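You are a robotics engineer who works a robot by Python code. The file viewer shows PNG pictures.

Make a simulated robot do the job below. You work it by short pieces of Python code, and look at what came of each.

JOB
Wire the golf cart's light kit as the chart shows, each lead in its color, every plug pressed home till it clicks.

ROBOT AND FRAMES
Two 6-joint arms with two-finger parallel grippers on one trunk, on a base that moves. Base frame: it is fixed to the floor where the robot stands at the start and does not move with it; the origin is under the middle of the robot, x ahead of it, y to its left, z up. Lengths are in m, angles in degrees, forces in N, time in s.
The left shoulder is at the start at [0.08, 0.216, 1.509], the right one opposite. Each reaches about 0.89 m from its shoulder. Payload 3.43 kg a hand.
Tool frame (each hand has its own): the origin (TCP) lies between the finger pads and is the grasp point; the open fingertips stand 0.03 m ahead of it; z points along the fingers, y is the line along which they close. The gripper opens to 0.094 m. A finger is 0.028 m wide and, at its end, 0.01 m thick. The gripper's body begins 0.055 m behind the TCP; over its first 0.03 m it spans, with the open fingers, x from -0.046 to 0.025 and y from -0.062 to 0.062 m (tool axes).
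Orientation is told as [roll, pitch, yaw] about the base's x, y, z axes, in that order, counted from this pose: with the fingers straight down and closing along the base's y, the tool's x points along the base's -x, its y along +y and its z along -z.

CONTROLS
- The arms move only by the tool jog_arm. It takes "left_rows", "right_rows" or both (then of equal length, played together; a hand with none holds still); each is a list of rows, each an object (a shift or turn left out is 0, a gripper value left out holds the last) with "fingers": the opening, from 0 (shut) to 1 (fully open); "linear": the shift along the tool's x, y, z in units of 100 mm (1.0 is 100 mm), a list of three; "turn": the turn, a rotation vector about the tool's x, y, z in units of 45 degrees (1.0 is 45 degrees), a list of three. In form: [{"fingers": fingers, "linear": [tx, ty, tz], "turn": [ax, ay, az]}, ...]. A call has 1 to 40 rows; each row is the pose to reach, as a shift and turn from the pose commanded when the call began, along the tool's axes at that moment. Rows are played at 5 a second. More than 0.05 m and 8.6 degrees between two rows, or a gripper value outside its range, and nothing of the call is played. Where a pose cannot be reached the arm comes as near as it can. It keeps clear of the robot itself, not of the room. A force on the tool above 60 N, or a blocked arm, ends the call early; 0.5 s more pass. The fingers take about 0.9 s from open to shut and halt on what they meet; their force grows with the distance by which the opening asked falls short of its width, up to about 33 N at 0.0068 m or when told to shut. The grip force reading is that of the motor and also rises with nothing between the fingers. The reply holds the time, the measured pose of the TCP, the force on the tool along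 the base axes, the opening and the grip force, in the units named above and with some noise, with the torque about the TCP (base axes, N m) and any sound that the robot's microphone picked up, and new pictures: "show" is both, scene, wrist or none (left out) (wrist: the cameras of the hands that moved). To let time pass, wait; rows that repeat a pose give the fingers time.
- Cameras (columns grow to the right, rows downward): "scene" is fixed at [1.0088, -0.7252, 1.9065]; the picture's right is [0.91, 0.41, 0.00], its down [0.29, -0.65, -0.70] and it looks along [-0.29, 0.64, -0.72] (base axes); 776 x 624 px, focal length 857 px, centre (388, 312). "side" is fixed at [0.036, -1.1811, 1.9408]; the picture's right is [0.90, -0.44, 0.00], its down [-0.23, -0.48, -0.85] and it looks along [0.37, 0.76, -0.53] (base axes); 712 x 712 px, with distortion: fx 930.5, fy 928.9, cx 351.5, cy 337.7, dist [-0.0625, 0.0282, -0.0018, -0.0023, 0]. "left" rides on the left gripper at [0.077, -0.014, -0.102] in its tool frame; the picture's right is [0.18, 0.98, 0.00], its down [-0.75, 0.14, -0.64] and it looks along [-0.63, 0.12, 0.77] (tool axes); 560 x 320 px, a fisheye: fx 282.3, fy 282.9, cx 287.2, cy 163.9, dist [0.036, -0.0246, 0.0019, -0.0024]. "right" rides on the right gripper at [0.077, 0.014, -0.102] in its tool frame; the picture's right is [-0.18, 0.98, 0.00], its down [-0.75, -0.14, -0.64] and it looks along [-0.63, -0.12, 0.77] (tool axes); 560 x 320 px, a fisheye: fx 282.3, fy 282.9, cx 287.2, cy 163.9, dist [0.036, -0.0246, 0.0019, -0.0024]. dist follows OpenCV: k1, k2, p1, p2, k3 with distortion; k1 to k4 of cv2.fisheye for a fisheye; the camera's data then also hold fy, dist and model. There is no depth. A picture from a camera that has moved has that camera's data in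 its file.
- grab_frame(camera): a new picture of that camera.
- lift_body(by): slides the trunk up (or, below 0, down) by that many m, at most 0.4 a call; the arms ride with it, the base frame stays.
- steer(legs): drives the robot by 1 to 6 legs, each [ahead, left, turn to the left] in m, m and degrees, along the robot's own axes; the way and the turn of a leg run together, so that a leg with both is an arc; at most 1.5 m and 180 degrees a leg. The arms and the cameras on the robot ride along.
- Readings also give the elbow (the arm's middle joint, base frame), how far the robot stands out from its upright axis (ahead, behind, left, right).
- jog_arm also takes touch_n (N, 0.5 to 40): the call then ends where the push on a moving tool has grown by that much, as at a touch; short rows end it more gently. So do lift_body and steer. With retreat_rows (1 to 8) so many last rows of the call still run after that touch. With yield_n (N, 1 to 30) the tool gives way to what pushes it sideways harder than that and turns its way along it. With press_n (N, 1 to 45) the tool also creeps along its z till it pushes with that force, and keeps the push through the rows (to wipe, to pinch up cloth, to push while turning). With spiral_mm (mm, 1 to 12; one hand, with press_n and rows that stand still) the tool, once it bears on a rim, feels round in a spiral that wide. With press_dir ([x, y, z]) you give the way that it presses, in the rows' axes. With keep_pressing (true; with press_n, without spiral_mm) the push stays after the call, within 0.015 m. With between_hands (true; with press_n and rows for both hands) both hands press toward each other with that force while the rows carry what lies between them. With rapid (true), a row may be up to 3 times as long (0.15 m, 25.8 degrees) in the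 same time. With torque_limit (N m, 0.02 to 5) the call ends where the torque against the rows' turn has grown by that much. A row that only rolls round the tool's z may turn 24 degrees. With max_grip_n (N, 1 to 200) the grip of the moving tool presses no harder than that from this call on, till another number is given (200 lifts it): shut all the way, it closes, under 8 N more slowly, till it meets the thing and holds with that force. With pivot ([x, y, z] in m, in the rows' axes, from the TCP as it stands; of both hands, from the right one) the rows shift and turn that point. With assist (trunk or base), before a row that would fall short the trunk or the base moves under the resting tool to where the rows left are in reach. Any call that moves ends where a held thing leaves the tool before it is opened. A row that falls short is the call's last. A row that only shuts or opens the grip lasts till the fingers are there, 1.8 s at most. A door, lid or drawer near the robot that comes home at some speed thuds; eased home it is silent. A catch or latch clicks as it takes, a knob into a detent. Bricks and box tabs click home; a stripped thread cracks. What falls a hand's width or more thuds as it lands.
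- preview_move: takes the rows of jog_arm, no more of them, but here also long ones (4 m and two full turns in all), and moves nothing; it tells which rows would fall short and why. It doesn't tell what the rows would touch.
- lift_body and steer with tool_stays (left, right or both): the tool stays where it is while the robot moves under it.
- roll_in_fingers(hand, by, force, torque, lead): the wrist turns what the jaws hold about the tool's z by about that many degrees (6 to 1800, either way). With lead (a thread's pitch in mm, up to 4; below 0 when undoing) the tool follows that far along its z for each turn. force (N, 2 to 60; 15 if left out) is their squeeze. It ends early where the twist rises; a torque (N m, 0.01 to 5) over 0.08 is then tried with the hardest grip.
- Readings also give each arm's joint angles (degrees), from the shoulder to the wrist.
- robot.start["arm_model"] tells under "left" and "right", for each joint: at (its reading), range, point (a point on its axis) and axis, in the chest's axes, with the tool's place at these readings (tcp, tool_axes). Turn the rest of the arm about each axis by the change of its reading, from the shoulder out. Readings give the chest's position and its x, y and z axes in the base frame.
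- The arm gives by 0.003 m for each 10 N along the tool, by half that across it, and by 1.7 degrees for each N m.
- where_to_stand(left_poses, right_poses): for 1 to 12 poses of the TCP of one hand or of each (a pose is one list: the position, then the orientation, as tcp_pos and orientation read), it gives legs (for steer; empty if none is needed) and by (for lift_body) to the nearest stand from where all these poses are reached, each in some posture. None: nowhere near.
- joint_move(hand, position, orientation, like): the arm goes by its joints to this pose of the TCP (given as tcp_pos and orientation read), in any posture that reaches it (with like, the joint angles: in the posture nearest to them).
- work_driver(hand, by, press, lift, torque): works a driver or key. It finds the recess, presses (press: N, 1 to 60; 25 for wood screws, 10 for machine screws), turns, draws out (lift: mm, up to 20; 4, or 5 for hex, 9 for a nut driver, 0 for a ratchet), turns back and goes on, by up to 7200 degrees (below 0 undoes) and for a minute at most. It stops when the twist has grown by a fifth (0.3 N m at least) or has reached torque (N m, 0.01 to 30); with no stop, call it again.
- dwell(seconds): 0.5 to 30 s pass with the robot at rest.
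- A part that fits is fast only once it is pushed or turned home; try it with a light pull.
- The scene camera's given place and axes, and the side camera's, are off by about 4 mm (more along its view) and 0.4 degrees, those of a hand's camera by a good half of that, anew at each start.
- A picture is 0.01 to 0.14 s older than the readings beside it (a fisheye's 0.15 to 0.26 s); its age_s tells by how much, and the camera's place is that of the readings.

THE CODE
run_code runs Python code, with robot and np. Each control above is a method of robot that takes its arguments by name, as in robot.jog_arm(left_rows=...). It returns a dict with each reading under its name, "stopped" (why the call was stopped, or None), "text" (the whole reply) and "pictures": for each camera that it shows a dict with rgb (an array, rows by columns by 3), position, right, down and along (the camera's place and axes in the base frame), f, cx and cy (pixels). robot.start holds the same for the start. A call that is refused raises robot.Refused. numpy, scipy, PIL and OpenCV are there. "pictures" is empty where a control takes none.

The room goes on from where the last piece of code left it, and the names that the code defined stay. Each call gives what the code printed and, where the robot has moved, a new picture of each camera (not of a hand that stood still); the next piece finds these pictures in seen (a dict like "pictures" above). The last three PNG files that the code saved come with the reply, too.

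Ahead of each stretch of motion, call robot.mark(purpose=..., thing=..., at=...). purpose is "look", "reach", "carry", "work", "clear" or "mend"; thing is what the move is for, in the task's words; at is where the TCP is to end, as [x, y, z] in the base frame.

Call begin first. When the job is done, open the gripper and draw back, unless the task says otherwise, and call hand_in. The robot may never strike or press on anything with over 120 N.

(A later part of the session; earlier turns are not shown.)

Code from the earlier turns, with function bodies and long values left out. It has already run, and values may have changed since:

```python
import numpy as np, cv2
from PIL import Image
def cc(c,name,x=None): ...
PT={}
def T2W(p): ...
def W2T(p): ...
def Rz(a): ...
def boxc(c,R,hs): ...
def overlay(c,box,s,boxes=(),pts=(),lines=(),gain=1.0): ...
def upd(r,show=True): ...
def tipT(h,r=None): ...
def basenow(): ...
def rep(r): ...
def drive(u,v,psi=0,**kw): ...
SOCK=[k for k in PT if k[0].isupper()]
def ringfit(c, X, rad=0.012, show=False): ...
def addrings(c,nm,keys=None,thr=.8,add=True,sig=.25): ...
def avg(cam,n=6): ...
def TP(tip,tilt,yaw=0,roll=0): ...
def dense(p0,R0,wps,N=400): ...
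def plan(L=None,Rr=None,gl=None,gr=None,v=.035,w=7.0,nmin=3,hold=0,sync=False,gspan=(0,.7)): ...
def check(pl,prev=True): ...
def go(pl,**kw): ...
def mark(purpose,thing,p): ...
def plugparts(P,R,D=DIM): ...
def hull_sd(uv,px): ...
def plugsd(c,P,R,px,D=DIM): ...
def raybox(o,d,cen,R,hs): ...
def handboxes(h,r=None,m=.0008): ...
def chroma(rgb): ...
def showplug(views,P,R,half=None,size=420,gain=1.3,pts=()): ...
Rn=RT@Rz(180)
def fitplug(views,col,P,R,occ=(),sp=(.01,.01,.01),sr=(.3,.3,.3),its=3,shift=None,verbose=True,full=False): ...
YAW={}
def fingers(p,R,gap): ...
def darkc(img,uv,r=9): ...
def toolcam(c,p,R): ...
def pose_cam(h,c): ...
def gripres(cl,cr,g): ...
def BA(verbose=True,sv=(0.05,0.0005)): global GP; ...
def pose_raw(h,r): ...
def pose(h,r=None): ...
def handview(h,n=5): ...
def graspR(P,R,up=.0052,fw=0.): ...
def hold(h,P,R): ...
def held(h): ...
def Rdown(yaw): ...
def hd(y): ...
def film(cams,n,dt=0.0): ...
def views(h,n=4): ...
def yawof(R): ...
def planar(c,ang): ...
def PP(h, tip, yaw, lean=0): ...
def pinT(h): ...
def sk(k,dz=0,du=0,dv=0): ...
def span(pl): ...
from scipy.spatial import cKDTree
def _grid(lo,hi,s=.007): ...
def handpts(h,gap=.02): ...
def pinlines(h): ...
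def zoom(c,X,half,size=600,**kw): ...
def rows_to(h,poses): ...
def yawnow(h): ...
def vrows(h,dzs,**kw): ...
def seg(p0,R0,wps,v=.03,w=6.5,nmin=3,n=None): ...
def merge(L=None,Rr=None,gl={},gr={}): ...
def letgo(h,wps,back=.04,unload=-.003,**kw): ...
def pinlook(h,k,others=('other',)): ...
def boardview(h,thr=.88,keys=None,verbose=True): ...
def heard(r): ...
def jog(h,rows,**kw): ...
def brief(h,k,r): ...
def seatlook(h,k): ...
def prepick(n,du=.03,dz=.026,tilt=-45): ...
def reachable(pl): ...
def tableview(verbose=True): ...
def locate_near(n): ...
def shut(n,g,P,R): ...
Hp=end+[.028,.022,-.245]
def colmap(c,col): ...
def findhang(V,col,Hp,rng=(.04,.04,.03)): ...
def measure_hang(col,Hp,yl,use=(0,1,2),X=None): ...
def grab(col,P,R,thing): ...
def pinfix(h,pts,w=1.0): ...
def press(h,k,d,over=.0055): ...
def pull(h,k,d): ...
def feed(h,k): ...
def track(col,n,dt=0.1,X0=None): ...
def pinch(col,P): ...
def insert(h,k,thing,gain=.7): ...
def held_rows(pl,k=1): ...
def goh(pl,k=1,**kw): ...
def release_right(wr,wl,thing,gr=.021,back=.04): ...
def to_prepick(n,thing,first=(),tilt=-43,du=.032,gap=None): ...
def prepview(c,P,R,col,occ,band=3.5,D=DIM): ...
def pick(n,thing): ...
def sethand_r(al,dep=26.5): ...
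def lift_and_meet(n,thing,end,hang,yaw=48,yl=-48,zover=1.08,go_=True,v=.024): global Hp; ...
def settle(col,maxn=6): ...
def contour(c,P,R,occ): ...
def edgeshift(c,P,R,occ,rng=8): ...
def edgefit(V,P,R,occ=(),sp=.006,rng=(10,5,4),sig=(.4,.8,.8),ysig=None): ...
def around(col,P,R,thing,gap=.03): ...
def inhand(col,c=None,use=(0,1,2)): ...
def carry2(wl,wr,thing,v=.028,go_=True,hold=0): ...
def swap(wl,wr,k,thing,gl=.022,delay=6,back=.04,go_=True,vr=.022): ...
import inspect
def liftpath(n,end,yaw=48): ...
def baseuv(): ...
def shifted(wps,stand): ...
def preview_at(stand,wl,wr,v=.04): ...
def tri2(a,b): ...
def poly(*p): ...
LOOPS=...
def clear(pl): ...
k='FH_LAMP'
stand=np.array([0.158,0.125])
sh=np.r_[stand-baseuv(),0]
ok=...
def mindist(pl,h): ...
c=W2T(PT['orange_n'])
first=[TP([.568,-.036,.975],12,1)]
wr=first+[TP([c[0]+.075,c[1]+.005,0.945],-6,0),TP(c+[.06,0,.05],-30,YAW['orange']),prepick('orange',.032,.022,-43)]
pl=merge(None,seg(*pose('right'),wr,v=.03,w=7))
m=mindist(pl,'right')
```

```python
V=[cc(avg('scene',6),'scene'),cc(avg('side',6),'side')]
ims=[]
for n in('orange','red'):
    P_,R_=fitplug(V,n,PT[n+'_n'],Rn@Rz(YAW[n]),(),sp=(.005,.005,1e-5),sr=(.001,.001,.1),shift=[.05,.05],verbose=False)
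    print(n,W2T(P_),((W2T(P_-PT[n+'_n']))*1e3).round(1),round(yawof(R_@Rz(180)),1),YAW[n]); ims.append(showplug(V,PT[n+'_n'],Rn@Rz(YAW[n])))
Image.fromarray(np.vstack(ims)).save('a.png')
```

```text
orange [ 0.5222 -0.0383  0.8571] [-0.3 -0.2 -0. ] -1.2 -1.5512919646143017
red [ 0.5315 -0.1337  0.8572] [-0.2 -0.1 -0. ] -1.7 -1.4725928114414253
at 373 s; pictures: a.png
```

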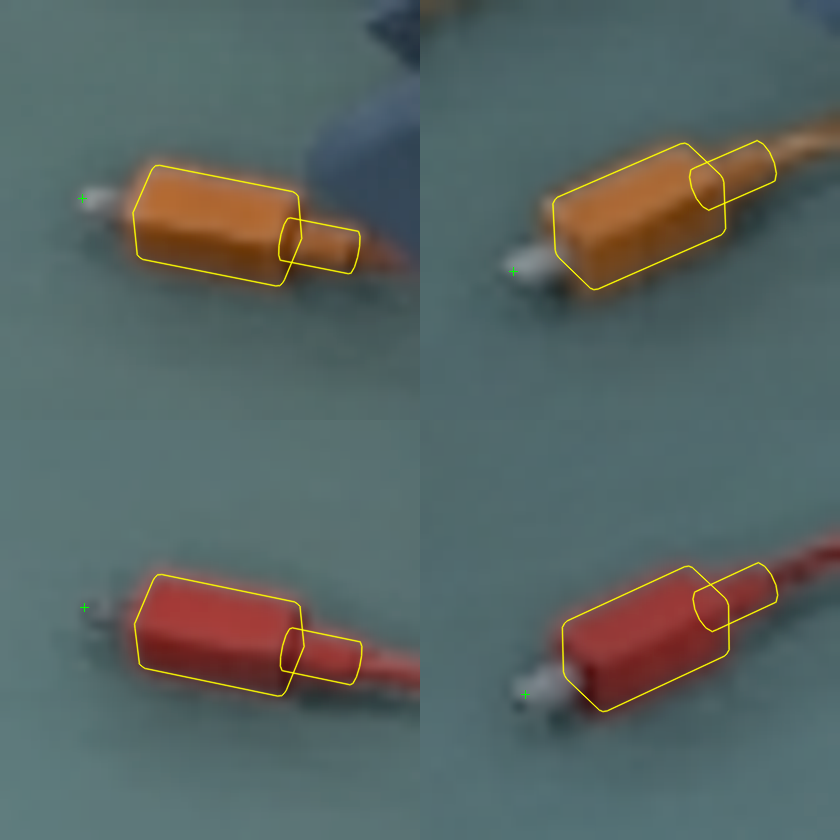

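```python
if pick('orange','orange lead'):
    LDV=0.
    print(lift_and_meet('orange','orange lead',[.72,-.13,1.235],.265,yaw=45,zover=1.085,go_=False))
```

```text
plugs ['orange', 'red'] corr mm [ 2.4 -1.3  1.6] res [ 0.4  0.5 -0.9 -0.3]
plug [ 0.5223 -0.0383  0.8571] tip [ 0.5567 -0.0374  0.8862]
plugs ['orange', 'red'] corr mm [0.8 0.6 1.5] res [ 0.4  0.2 -0.5 -0.2]
left to go mm [ 0.6 -0.7 -1.7] F [-0.1 -0.2 -0.7] None
in hand right [-2.8 -0.3 32.2] axis [ 0.7043 -0.0065  0.7099] tip [12.7 -0.5 47.8]
gap 0.011 32.8 F [ 0.1 -0.1  0.1] tip [ 0.5211 -0.0395  0.8606]
left rows 31 margins [19, 19, 19, 19, 19, 19, 19, 19, 19, 19, 19, 19, 19, 19, 19, 20, 20, 22, 23, 25, 26, 28, 29, 31, 34, 38, 43, 48, 51, 47, 46] end [-39.  23.   0.  68.   7. -57. -11.]
right rows 31 margins [4, 3, 2, 2, 2, 2, 3, 4, 5, 7, 9, 12, 14, 16, 17, 18, 18, 18, 16, 15, 12, 10, 7, 5, 4, 3, 3, 3, 3, 3, 3] end [  24.   21.    0.  118.   45. -112.  -41.]
hand-hand mm [228, 225, 221, 215, 209, 205, 203, 203, 206, 210, 216, 223, 234, 245, 258, 266, 267, 260, 250, 233, 215, 197, 172, 149, 130, 122, 121, 123, 127, 132, 134]
left to table/board mm [193, 193, 193, 193, 193, 193, 193, 193, 193, 193, 193, 193, 193, 193, 193, 193, 193, 192, 192, 191, 190, 189, 187, 184, 195, 197, 175, 150, 128, 115, 110]
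right to table/board mm [0, 4, 10, 19, 30, 41, 53, 67, 81, 96, 111, 127, 141, 152, 164, 177, 193, 213, 234, 256, 280, 303, 324, 341, 352, 360, 362, 362, 362, 362, 362]
left to loops mm [57, 57, 57, 57, 57, 57, 57, 57, 57, 57, 57, 57, 57, 57, 57, 57, 58, 66, 68, 62, 66, 77, 86, 73, 66, 59, 58, 54, 41, 31, 29]
right to loops mm [52, 56, 60, 60, 61, 67, 71, 75, 79, 85, 96, 105, 111, 118, 127, 138, 151, 167, 184, 200, 213, 227, 241, 253, 261, 267, 268, 268, 268, 268, 268]
True
at 376 s; pictures: scene, right, side, a.png
```

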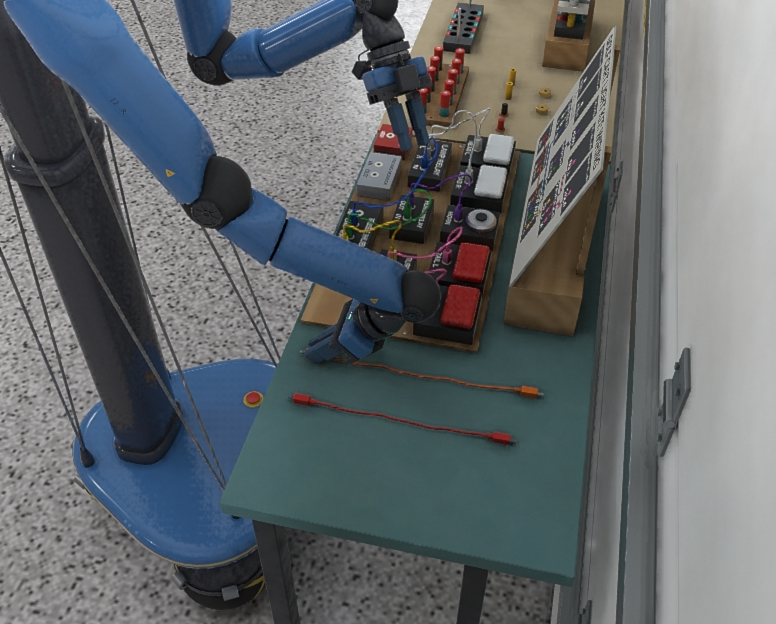

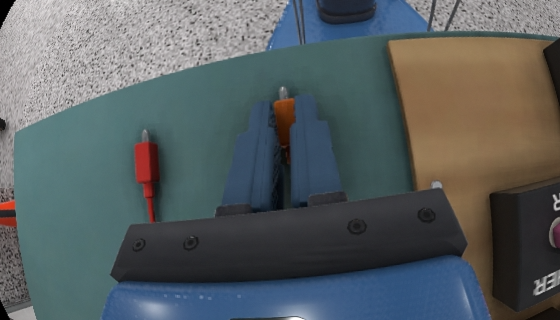

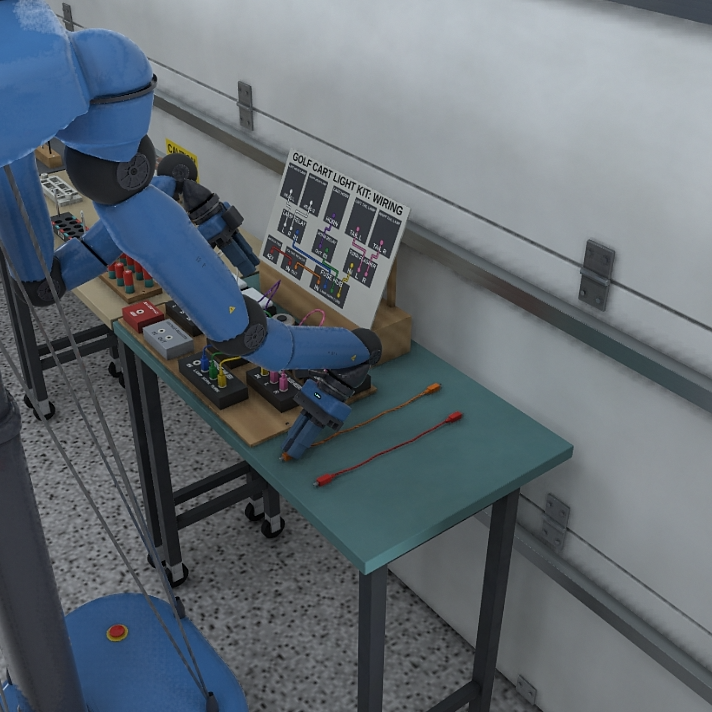

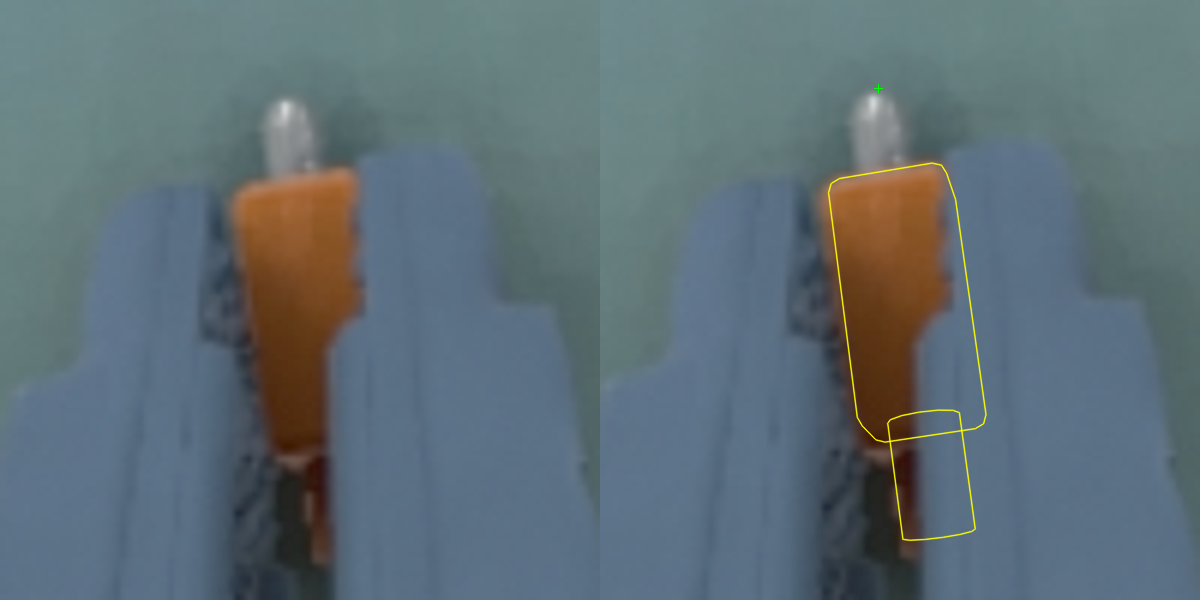

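```python
if lift_and_meet('orange','orange lead',[.72,-.13,1.235],.265,yaw=45,zover=1.085):
    print(Hp); X=settle('orange'); X=settle('orange'); P,R=measure_hang('orange',Hp,-48)
```

```text
left rows 31 margins [19, 19, 19, 19, 19, 19, 19, 19, 19, 19, 19, 19, 19, 19, 19, 20, 20, 22, 23, 25, 26, 28, 29, 31, 34, 38, 43, 48, 51, 47, 46] end [-39.  23.   0.  68.   7. -57. -11.]
right rows 31 margins [4, 3, 2, 2, 2, 2, 3, 4, 5, 7, 9, 12, 14, 16, 17, 18, 18, 18, 16, 15, 12, 10, 7, 5, 4, 3, 3, 3, 3, 3, 3] end [  24.   21.    0.  118.   45. -112.  -41.]
hand-hand mm [228, 225, 221, 215, 209, 205, 203, 203, 206, 210, 216, 223, 234, 245, 258, 266, 267, 260, 250, 233, 215, 197, 172, 149, 130, 122, 121, 123, 127, 132, 134]
left to table/board mm [193, 193, 193, 193, 193, 193, 193, 193, 193, 193, 193, 193, 193, 193, 193, 193, 193, 192, 192, 191, 190, 189, 187, 184, 195, 197, 175, 150, 128, 115, 110]
right to table/board mm [0, 4, 10, 19, 30, 41, 53, 67, 81, 96, 111, 127, 141, 152, 164, 177, 193, 213, 234, 256, 280, 303, 324, 341, 352, 360, 362, 362, 362, 362, 362]
left to loops mm [57, 57, 57, 57, 57, 57, 57, 57, 57, 57, 57, 57, 57, 57, 57, 57, 58, 66, 68, 62, 66, 77, 86, 73, 66, 59, 58, 54, 41, 31, 29]
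right to loops mm [52, 56, 60, 60, 61, 67, 71, 75, 79, 85, 96, 105, 111, 118, 127, 138, 151, 167, 184, 200, 213, 227, 241, 253, 261, 267, 268, 268, 268, 268, 268]
t 382.9 stopped: None ["left joints allow a turn about the tool's z of: [160.0, -180.0]", "right joints allow a turn about the tool's z of: [210.0, -130.0]"] base [0.1544 0.1284] 0.5 zc 1.5085
  l tip [ 0.7106 -0.062   0.9712] ori [ -0.  -34.8 -48. ] F [ 0.2 -1.4  0.3] gap 0.0504 0.1 q [-39  23   0  70   6 -58 -11]
  r tip [ 0.7197 -0.1267  1.234 ] ori [ -0.  -44.6  45. ] F [-0.1  0.4 -0.1] gap 0.011 32.6 q [  24   20    0  119   45 -112  -40]
[ 0.7474 -0.1044  0.97  ]
[ 0.7634 -0.0904  0.97  ] 5.6
[ 0.7574 -0.0944  0.97  ] 5.6
[ 0.7534 -0.0964  0.968 ] 5.6
[ 0.7514 -0.0984  0.968 ] 5.6
[ 0.7514 -0.0984  0.968 ] 5.6
[ 0.7514 -0.0984  0.968 ] 5.6
[ 0.7514 -0.0984  0.968 ] 5.6
found [ 0.7514 -0.0984  0.97  ] 8.46
orange d mm [-1.7  1.2 -0.6] deg [ 0.1 -0.4 -0.8] sig [0.4 0.2 1.1] [1.9 1.5 0.5] shift,dil [ 0.   0.  -0.4  0.4  0.1  0.7 -0.1  0.5  0.1] npx [699, 278, 234] rms 0.15
plug [ 0.7519 -0.0972  0.9717] axis [-0.0049 -0.0144 -0.9999] yaw -48.1 tip [ 0.711  -0.0614  0.9713]
at 385 s; pictures: scene, right, left, side, a.png
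```

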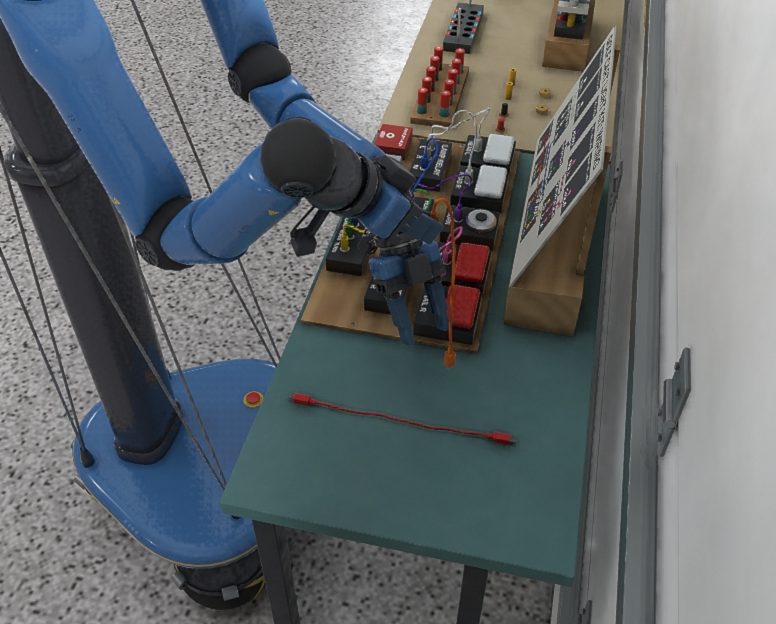

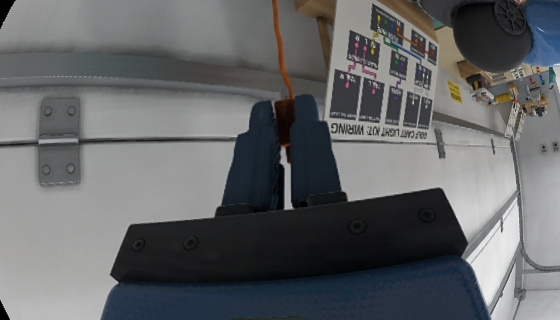

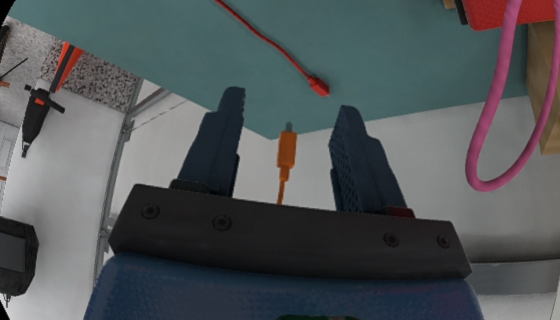

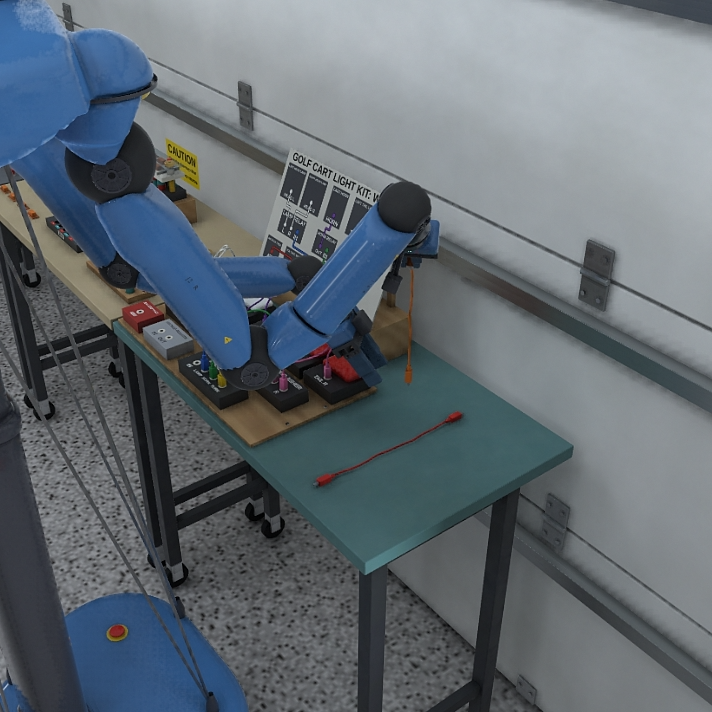

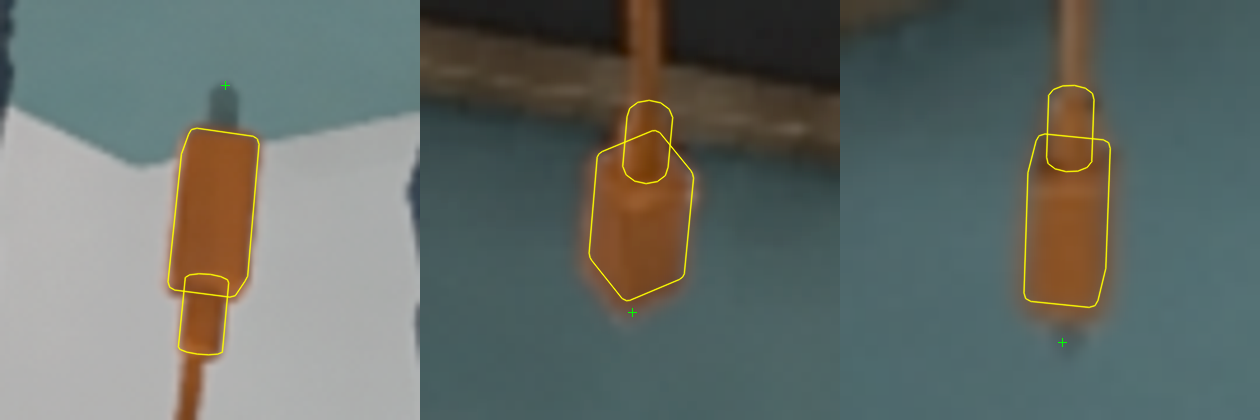

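```python
P,R=around('orange',P+T2W([-.001,-.001,0]),R,'orange lead, hanging plug')
```

```text
t 387.1 in tool [ 3.7 -1.8 29.3] moved [-1.6 -0.7 -1. ] yaw 0.5
at 387 s; pictures: scene, left, side, b.png
```

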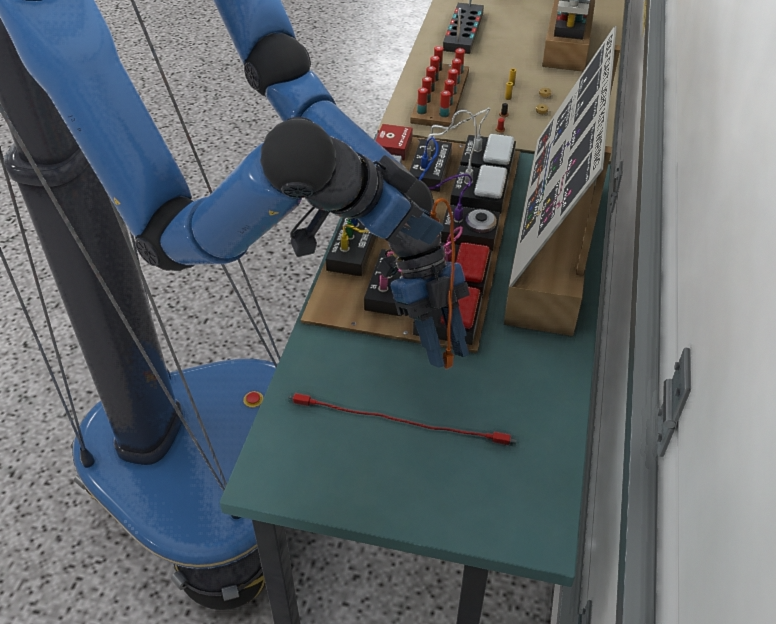

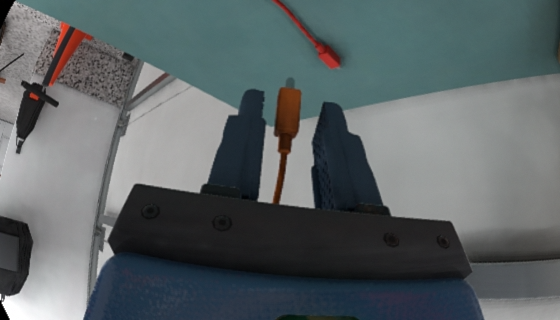

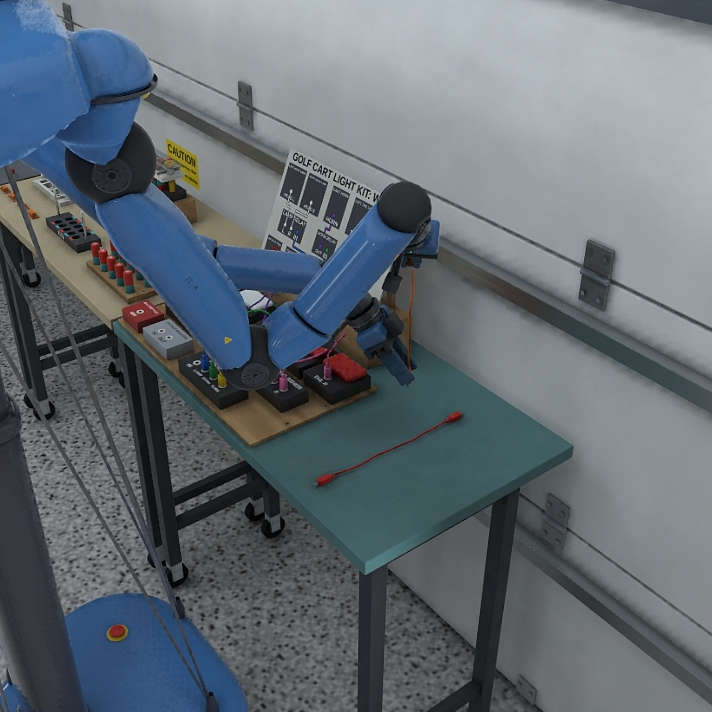

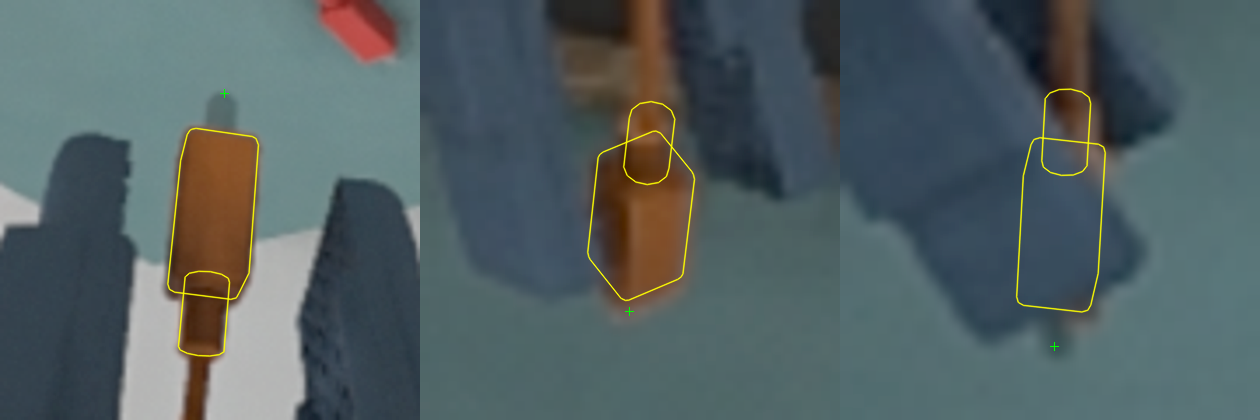

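```python
pinch('orange',P+[0,0,.001])
```

```text
shift [ 1.7 -0.9  0. ] gap 0.011 32.4
orange d mm [ 0.7 -0.4 -1.8] deg [0.  0.  0.1] sig [0.5 0.2 1. ] [0.2 0.2 0.2] shift,dil [-0.   0.  -0.2  0.5 -0.   0.   0.4  0.4  0. ] npx [443, 137, 0] rms 0.29
in hand left [ 1.9 -0.4 28.5] axis [0.5781 0.0014 0.816 ] tip [14.6 -0.4 46.4]
at 388 s; pictures: scene, left, side, a.png
```

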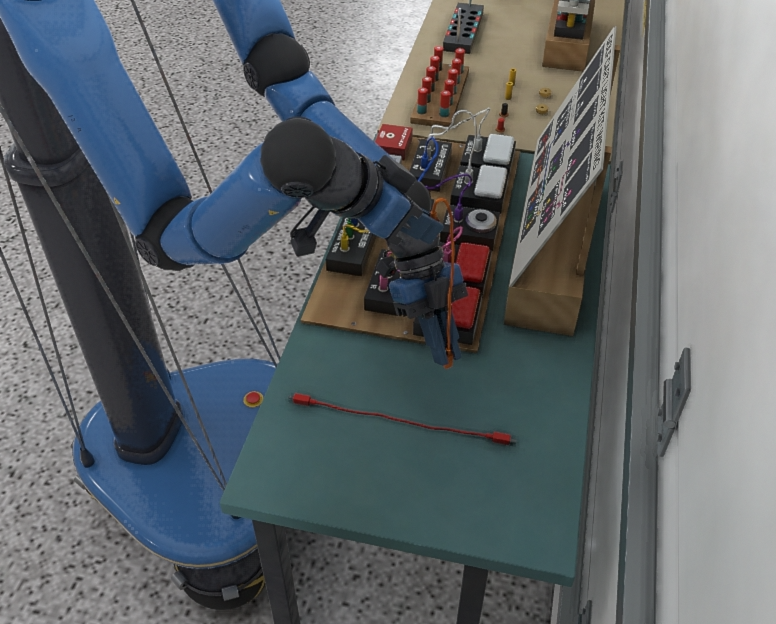

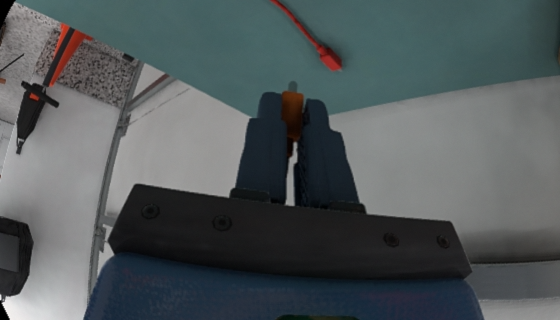

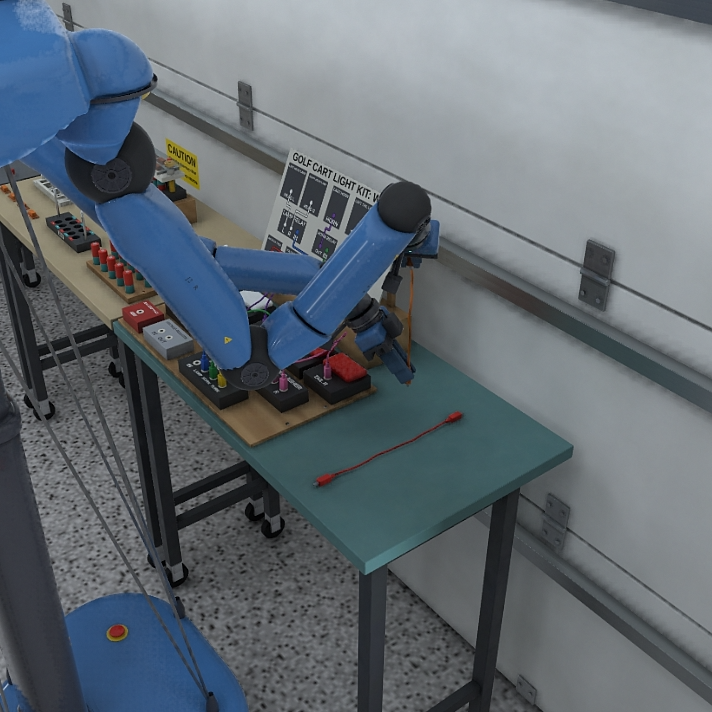

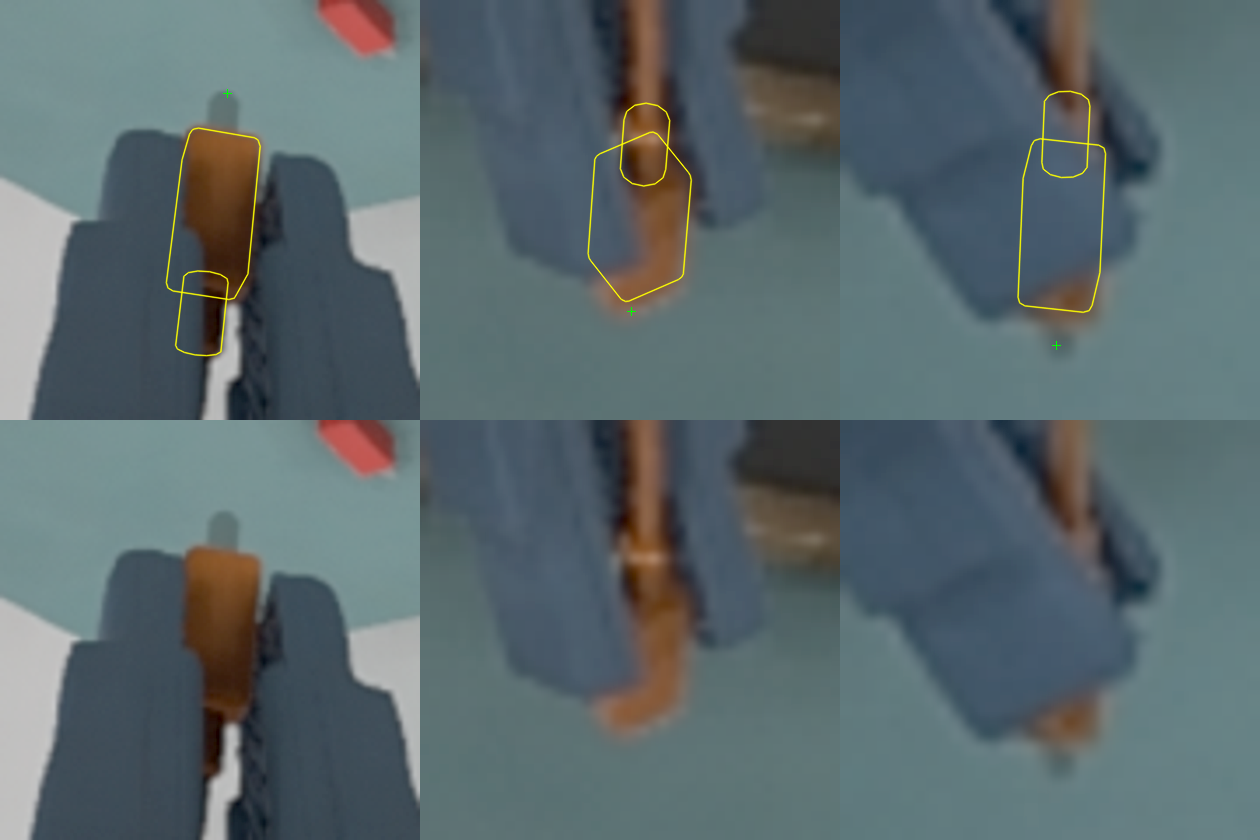

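```python
print(SOCK)
for stand in[(0.09,0.33),(0.06,0.33),(0.06,0.29),(0.06,0.37),(0.04,0.33)]:
    wl=[PP('left',sk('VR_OUT',.175,0),-25),PP('left',sk('VR_OUT',.013),-20),PP('left',sk('VR_OUT',-.012),-20),TP([0.535,0.47,0.995],35,-50),TP([0.535,0.47,.995],35,-50)]
    wr=[PP('right',np.array([.49,.25,1.09]),33),PP('right',np.array([.478,.255,.988]),35),PP('right',np.array([.478,.255,.988]),35),PP('right',sk('FH_IN',.012),4),PP('right',sk('FH_IN',-.012),4)]
    print(stand,*preview_at(stand,wl,wr))
clear(merge(wl,wr)); span(merge(wl[:3],wr[:3]))
```

```text
['FH_HORN', 'FH_IN', 'FH_LAMP', 'FH_TURN', 'HEADL', 'HEADR', 'HORN', 'HR_IN', 'HR_OUT', 'LR_IN', 'LR_L', 'LR_R', 'TAILL', 'TAILR', 'TF_IN', 'TF_L', 'TF_R', 'VR_IN', 'VR_OUT', 'BAT']
(0.09, 0.33) OK {'left': [12, 38, 43, 31, 31], 'right': [4, 20, 20, 44, 49]}
(0.06, 0.33) OK {'left': [16, 42, 47, 31, 31], 'right': [8, 23, 23, 46, 51]}
(0.06, 0.29) OK {'left': [15, 41, 46, 28, 28], 'right': [9, 24, 24, 50, 55]}
(0.06, 0.37) OK {'left': [18, 44, 49, 34, 34], 'right': [7, 23, 23, 44, 49]}
(0.04, 0.33) OK {'left': [19, 45, 50, 31, 31], 'right': [11, 25, 25, 48, 54]}
hand-hand mm [109, 93, 98, 123, 126]
left to table/board mm [175, 13, -11, 84, 84]
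right to table/board mm [201, 115, 115, 12, -11]
left to loops mm [124, 78, 78, 65, 65]
right to loops mm [148, 60, 60, 17, 16]
span [0.165 0.182 0.195]
at 388 s; pictures: scene, side
```

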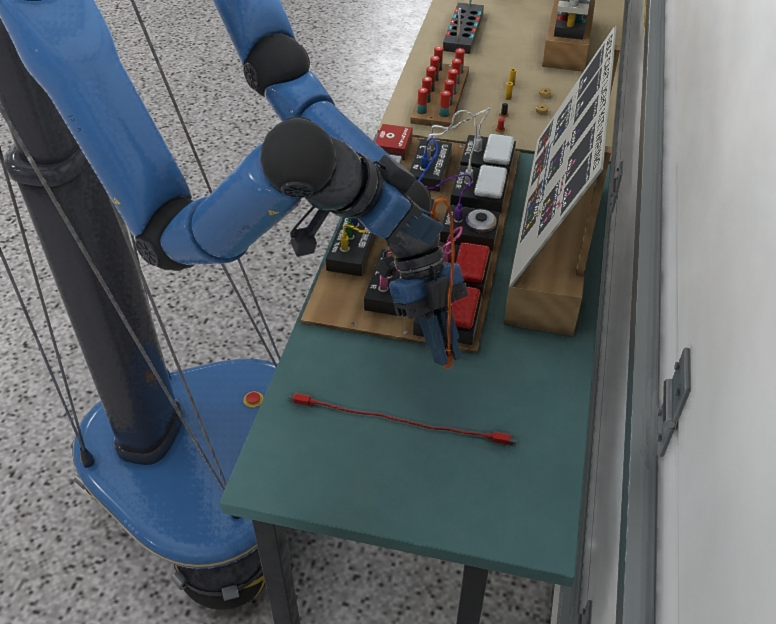

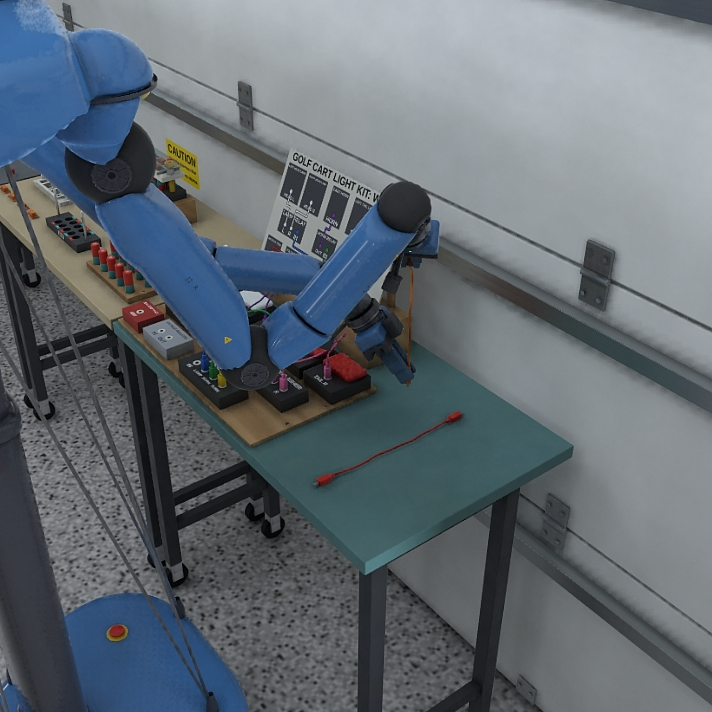

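```python
src=inspect.getsource(ringfit)
src=src.replace("def ringfit(","def ringfit(").replace("[...,0]\n    H,Wd","[...,1 if np.linalg.norm(X-PT['BAT'])<.01 else 0]\n    H,Wd")
src=src.replace("    m=int(0.0105/res)","    if min(np.linalg.norm(X-PT[q]) for q in('VR_IN','VR_OUT'))<.01: I=np.maximum(I,np.float32(np.median(I)))\n    m=int(0.0105/res)")
exec(src)
A=cc(avg('scene',4),'scene'); B=cc(avg('side',4),'side')
for q in('VR_IN','VR_OUT','BAT'):
    for c in(A,B):
        f=ringfit(c,PT[q]); print(q,None if f is None else (round(float(f[1]),2),(W2T(f[2])*1e3).round(1)))
stand=np.array([0.07,0.33]); sh=np.r_[stand-baseuv(),0]
Lp=np.array([0.53,0.41,1.072])-sh; Rp_=np.array([0.495,0.245,1.095])-sh
pl_,pr_=pinT('left'),pinT('right'); print(pl_,pr_,Lp,Rp_)
wl=[PP('left',pl_+[-.012,.02,.075],-46),PP('left',np.array([0.695,0.03,1.072]),-38),PP('left',Lp,-25)]
wr=[PP('right',pr_+[-.018,-.018,-.012],42),PP('right',np.array([0.655,-0.115,1.15]),37),PP('right',Rp_,33)]
carry2(wl,wr,'orange lead',go_=False)
```

```text
VR_IN None
VR_IN (0.82, array([ 0. , -0.2,  0. ]))
VR_OUT (0.25, array([-2.3,  0.8,  0. ]))
VR_OUT (0.87, array([-0. , -0.2,  0. ]))
BAT (0.93, array([-0.1,  0.1,  0. ]))
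BAT (0.91, array([-0.1, -0.2,  0. ]))
[ 0.7491 -0.0991  0.9488] [ 0.7219 -0.1241  1.2124] [0.6144 0.2084 1.072 ] [0.5794 0.0434 1.095 ]
left rows 19 margins [28, 31, 37, 44, 47, 42, 39, 35, 33, 31, 30, 29, 28, 26, 23, 20, 17, 16, 16] end [-17.  -8.   0. 131.   5. -88.  -7.]
right rows 19 margins [3, 3, 3, 4, 6, 8, 10, 12, 13, 12, 10, 9, 8, 7, 7, 7, 6, 6, 6] end [-10. -20.   0. 140.  16. -78. -20.]
span [0.262 0.25  0.229 0.198 0.17  0.152 0.142 0.139 0.14  0.144 0.148 0.151 0.155 0.159 0.162 0.166 0.168 0.17  0.17 ]
hand-hand mm [97, 90, 80, 67, 53, 47, 47, 52, 62, 72, 80, 87, 94, 100, 105, 109, 112, 114, 114]
left to table/board mm [101, 112, 131, 155, 176, 192, 204, 213, 195, 183, 183, 183, 183, 183, 183, 183, 183, 183, 183]
right to table/board mm [360, 358, 352, 340, 327, 314, 302, 292, 284, 276, 269, 264, 258, 254, 250, 226, 207, 206, 205]
left to loops mm [65, 71, 78, 90, 103, 99, 88, 81, 72, 69, 73, 86, 70, 60, 61, 71, 73, 69, 67]
right to loops mm [266, 269, 270, 262, 250, 238, 227, 216, 205, 195, 185, 177, 170, 165, 156, 142, 132, 126, 124]
at 388 s; pictures: scene, side
```

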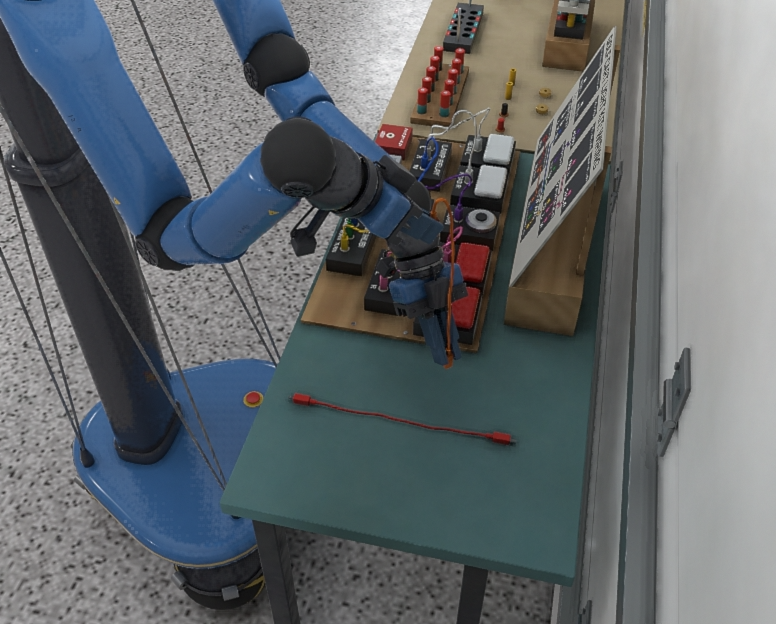

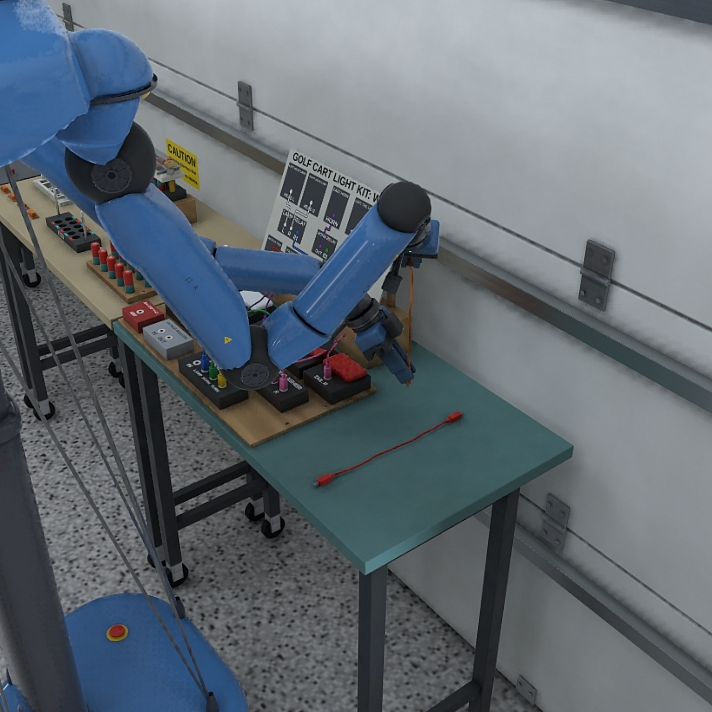

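```python
if carry2(wl,wr,'orange lead'):
    mark('carry','orange lead',pose('left')[0]+T2W(sh)); r=drive(*stand)
    print(pinT('left'),pinT('right'))
```

```text
left rows 19 margins [28, 31, 37, 44, 47, 42, 39, 35, 33, 31, 30, 29, 28, 26, 23, 20, 17, 16, 16] end [-17.  -8.   0. 131.   5. -88.  -7.]
right rows 19 margins [3, 3, 3, 4, 6, 8, 10, 12, 13, 12, 10, 9, 8, 7, 7, 7, 6, 6, 6] end [-10. -20.   0. 140.  16. -78. -20.]
span [0.262 0.25  0.229 0.198 0.17  0.152 0.142 0.139 0.14  0.144 0.148 0.151 0.155 0.159 0.162 0.166 0.168 0.17  0.17 ]
hand-hand mm [97, 90, 80, 67, 53, 47, 47, 52, 62, 72, 80, 87, 94, 100, 105, 109, 112, 114, 114]
left to table/board mm [101, 112, 131, 155, 176, 192, 204, 213, 195, 183, 183, 183, 183, 183, 183, 183, 183, 183, 183]
right to table/board mm [360, 358, 352, 340, 327, 314, 302, 292, 284, 276, 269, 264, 258, 254, 250, 226, 207, 206, 205]
left to loops mm [65, 71, 78, 90, 103, 99, 88, 81, 72, 69, 73, 86, 70, 60, 61, 71, 73, 69, 67]
right to loops mm [266, 269, 270, 262, 250, 238, 227, 216, 205, 195, 185, 177, 170, 165, 156, 142, 132, 126, 124]
t 392.2 stopped: None ["left joints allow a turn about the tool's z of: [160.0, -170.0]", "right joints allow a turn about the tool's z of: [190.0, -150.0]"] base [0.1544 0.1284] 0.5 zc 1.5085
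  l tip [0.6171 0.2091 1.0927] ori [  0.2 -35.4 -25.2] F [-0.9  0.3 -0.1] gap 0.011 32.8 q [-18  -9   0 131   4 -87  -7]
  r tip [0.5783 0.0408 1.1172] ori [  0.3 -45.3  33. ] F [0.3 1.5 0.6] gap 0.011 33.2 q [-10 -21   0 141  17 -77 -20]
t 394.1 stopped: None [] base [0.0772 0.3393] 0.7 zc 1.5089
  l tip [0.5315 0.4181 1.0936] ori [ -0.1 -35.8 -25.1] F [ 0.4  0.4 -0.2] gap 0.011 32.8 q [-18  -9   0 132   5 -87  -7]
  r tip [0.494  0.2514 1.1166] ori [  0.  -45.3  33.1] F [-0.7 -0.5  0. ] gap 0.011 33.0 q [-10 -21   0 141  17 -77 -20]
[0.5293 0.4188 1.0717] [0.4969 0.2536 1.095 ]
at 394 s; pictures: scene, right, left, side
```

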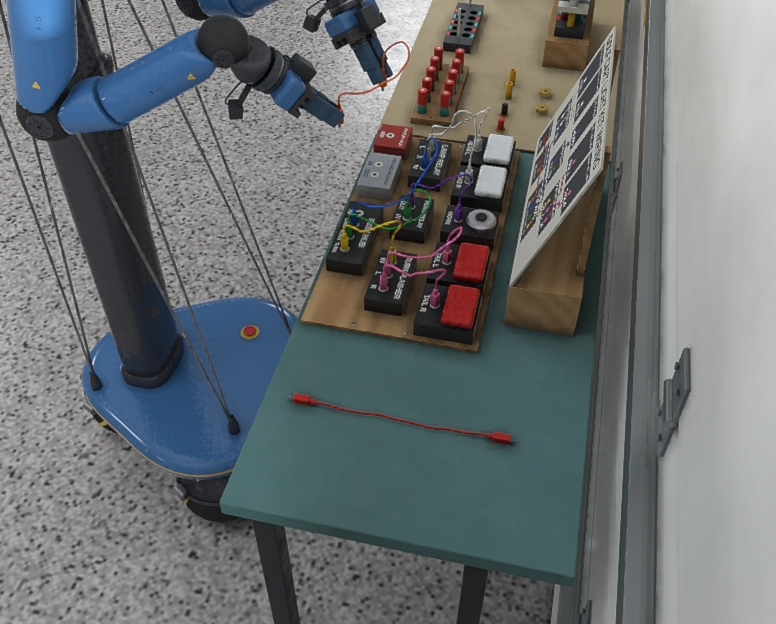

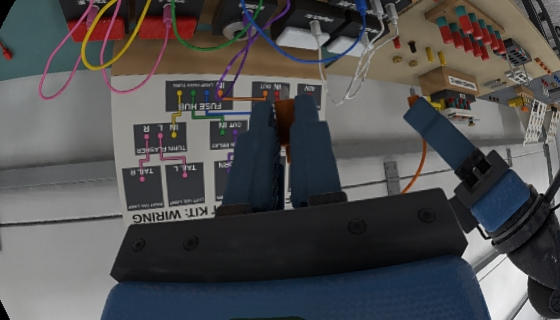

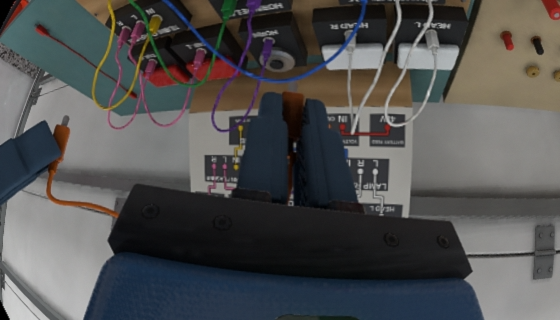

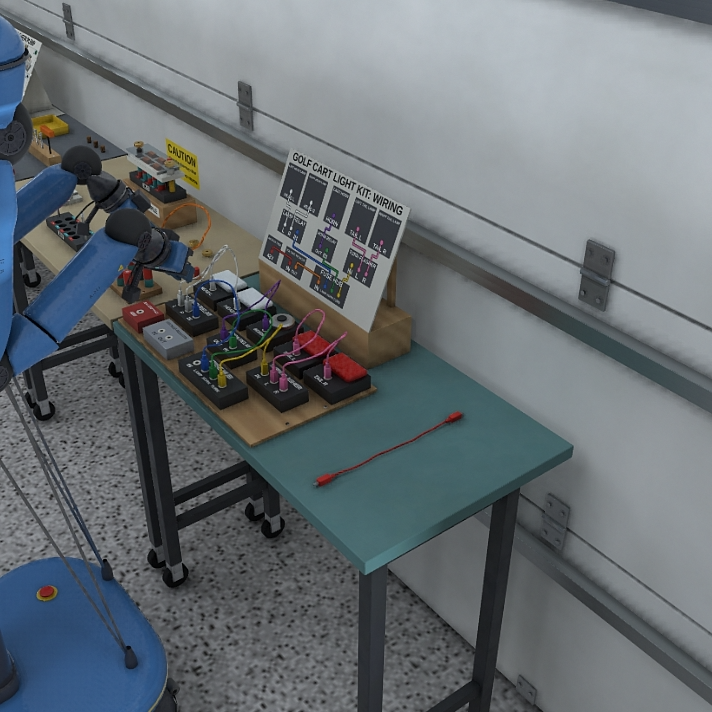

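```python
k='VR_OUT'
wl=[PP('left',sk(k,.07),-17),PP('left',sk(k,.013),-15)]
wr=[PP('right',np.array([.478,.255,.988]),35)]
if carry2(wl,wr,'orange lead plug to VOLTAGE REDUCER OUT',v=.025,hold=1): pinlook('left',k)
```

```text
left rows 10 margins [15, 17, 20, 22, 26, 29, 32, 36, 40, 41] end [-26. -15.   0. 106.  -7. -56.  13.]
right rows 10 margins [6, 8, 9, 11, 13, 15, 17, 19, 21, 21] end [-10. -28.   0. 125.  21. -57. -30.]
span [0.17  0.169 0.168 0.168 0.169 0.171 0.174 0.178 0.181 0.182]
hand-hand mm [113, 109, 104, 99, 95, 92, 90, 89, 89, 89]
left to table/board mm [177, 160, 139, 119, 98, 77, 56, 36, 18, 13]
right to table/board mm [202, 191, 178, 165, 152, 139, 126, 113, 119, 115]
left to loops mm [114, 108, 100, 92, 85, 80, 79, 78, 78, 78]
right to loops mm [148, 138, 125, 113, 101, 90, 79, 69, 62, 60]
t 397.5 stopped: None ["left joints allow a turn about the tool's z of: [180.0, -160.0]", "right joints allow a turn about the tool's z of: [200.0, -140.0]"] base [0.0826 0.3354] 0.8 zc 1.5085
  l tip [0.5212 0.413  0.9234] ori [  0.1 -35.1 -15.2] F [ 0.2  0.6 -0.2] gap 0.011 32.7 q [-25 -15   0 106  -6 -56  11]
  r tip [0.475  0.2531 1.0101] ori [  0.2 -45.2  35. ] F [-0.5  0.6  0.3] gap 0.011 32.7 q [-10 -28   0 125  21 -57 -30]
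left rings ['FH_IN', 'VR_IN', 'VR_OUT', 'BAT'] corr deg [-0.02  0.12 -0.03] mm [-0.3 -1.4 -0.1] res [-0.1  0.3 -0.2 -0.1  0.3 -0.5 -0.   0.3]
right rings ['VR_IN', 'VR_OUT', 'BAT'] corr deg [ 0.07  0.12 -0.08] mm [ 0.7 -1.5 -0.3] res [-0.2 -0.1 -0.  -0.2  0.1  0.4]
pin - socket [ 2.6  0.8 12.4]
at 398 s; pictures: scene, right, left, side, a.png
```

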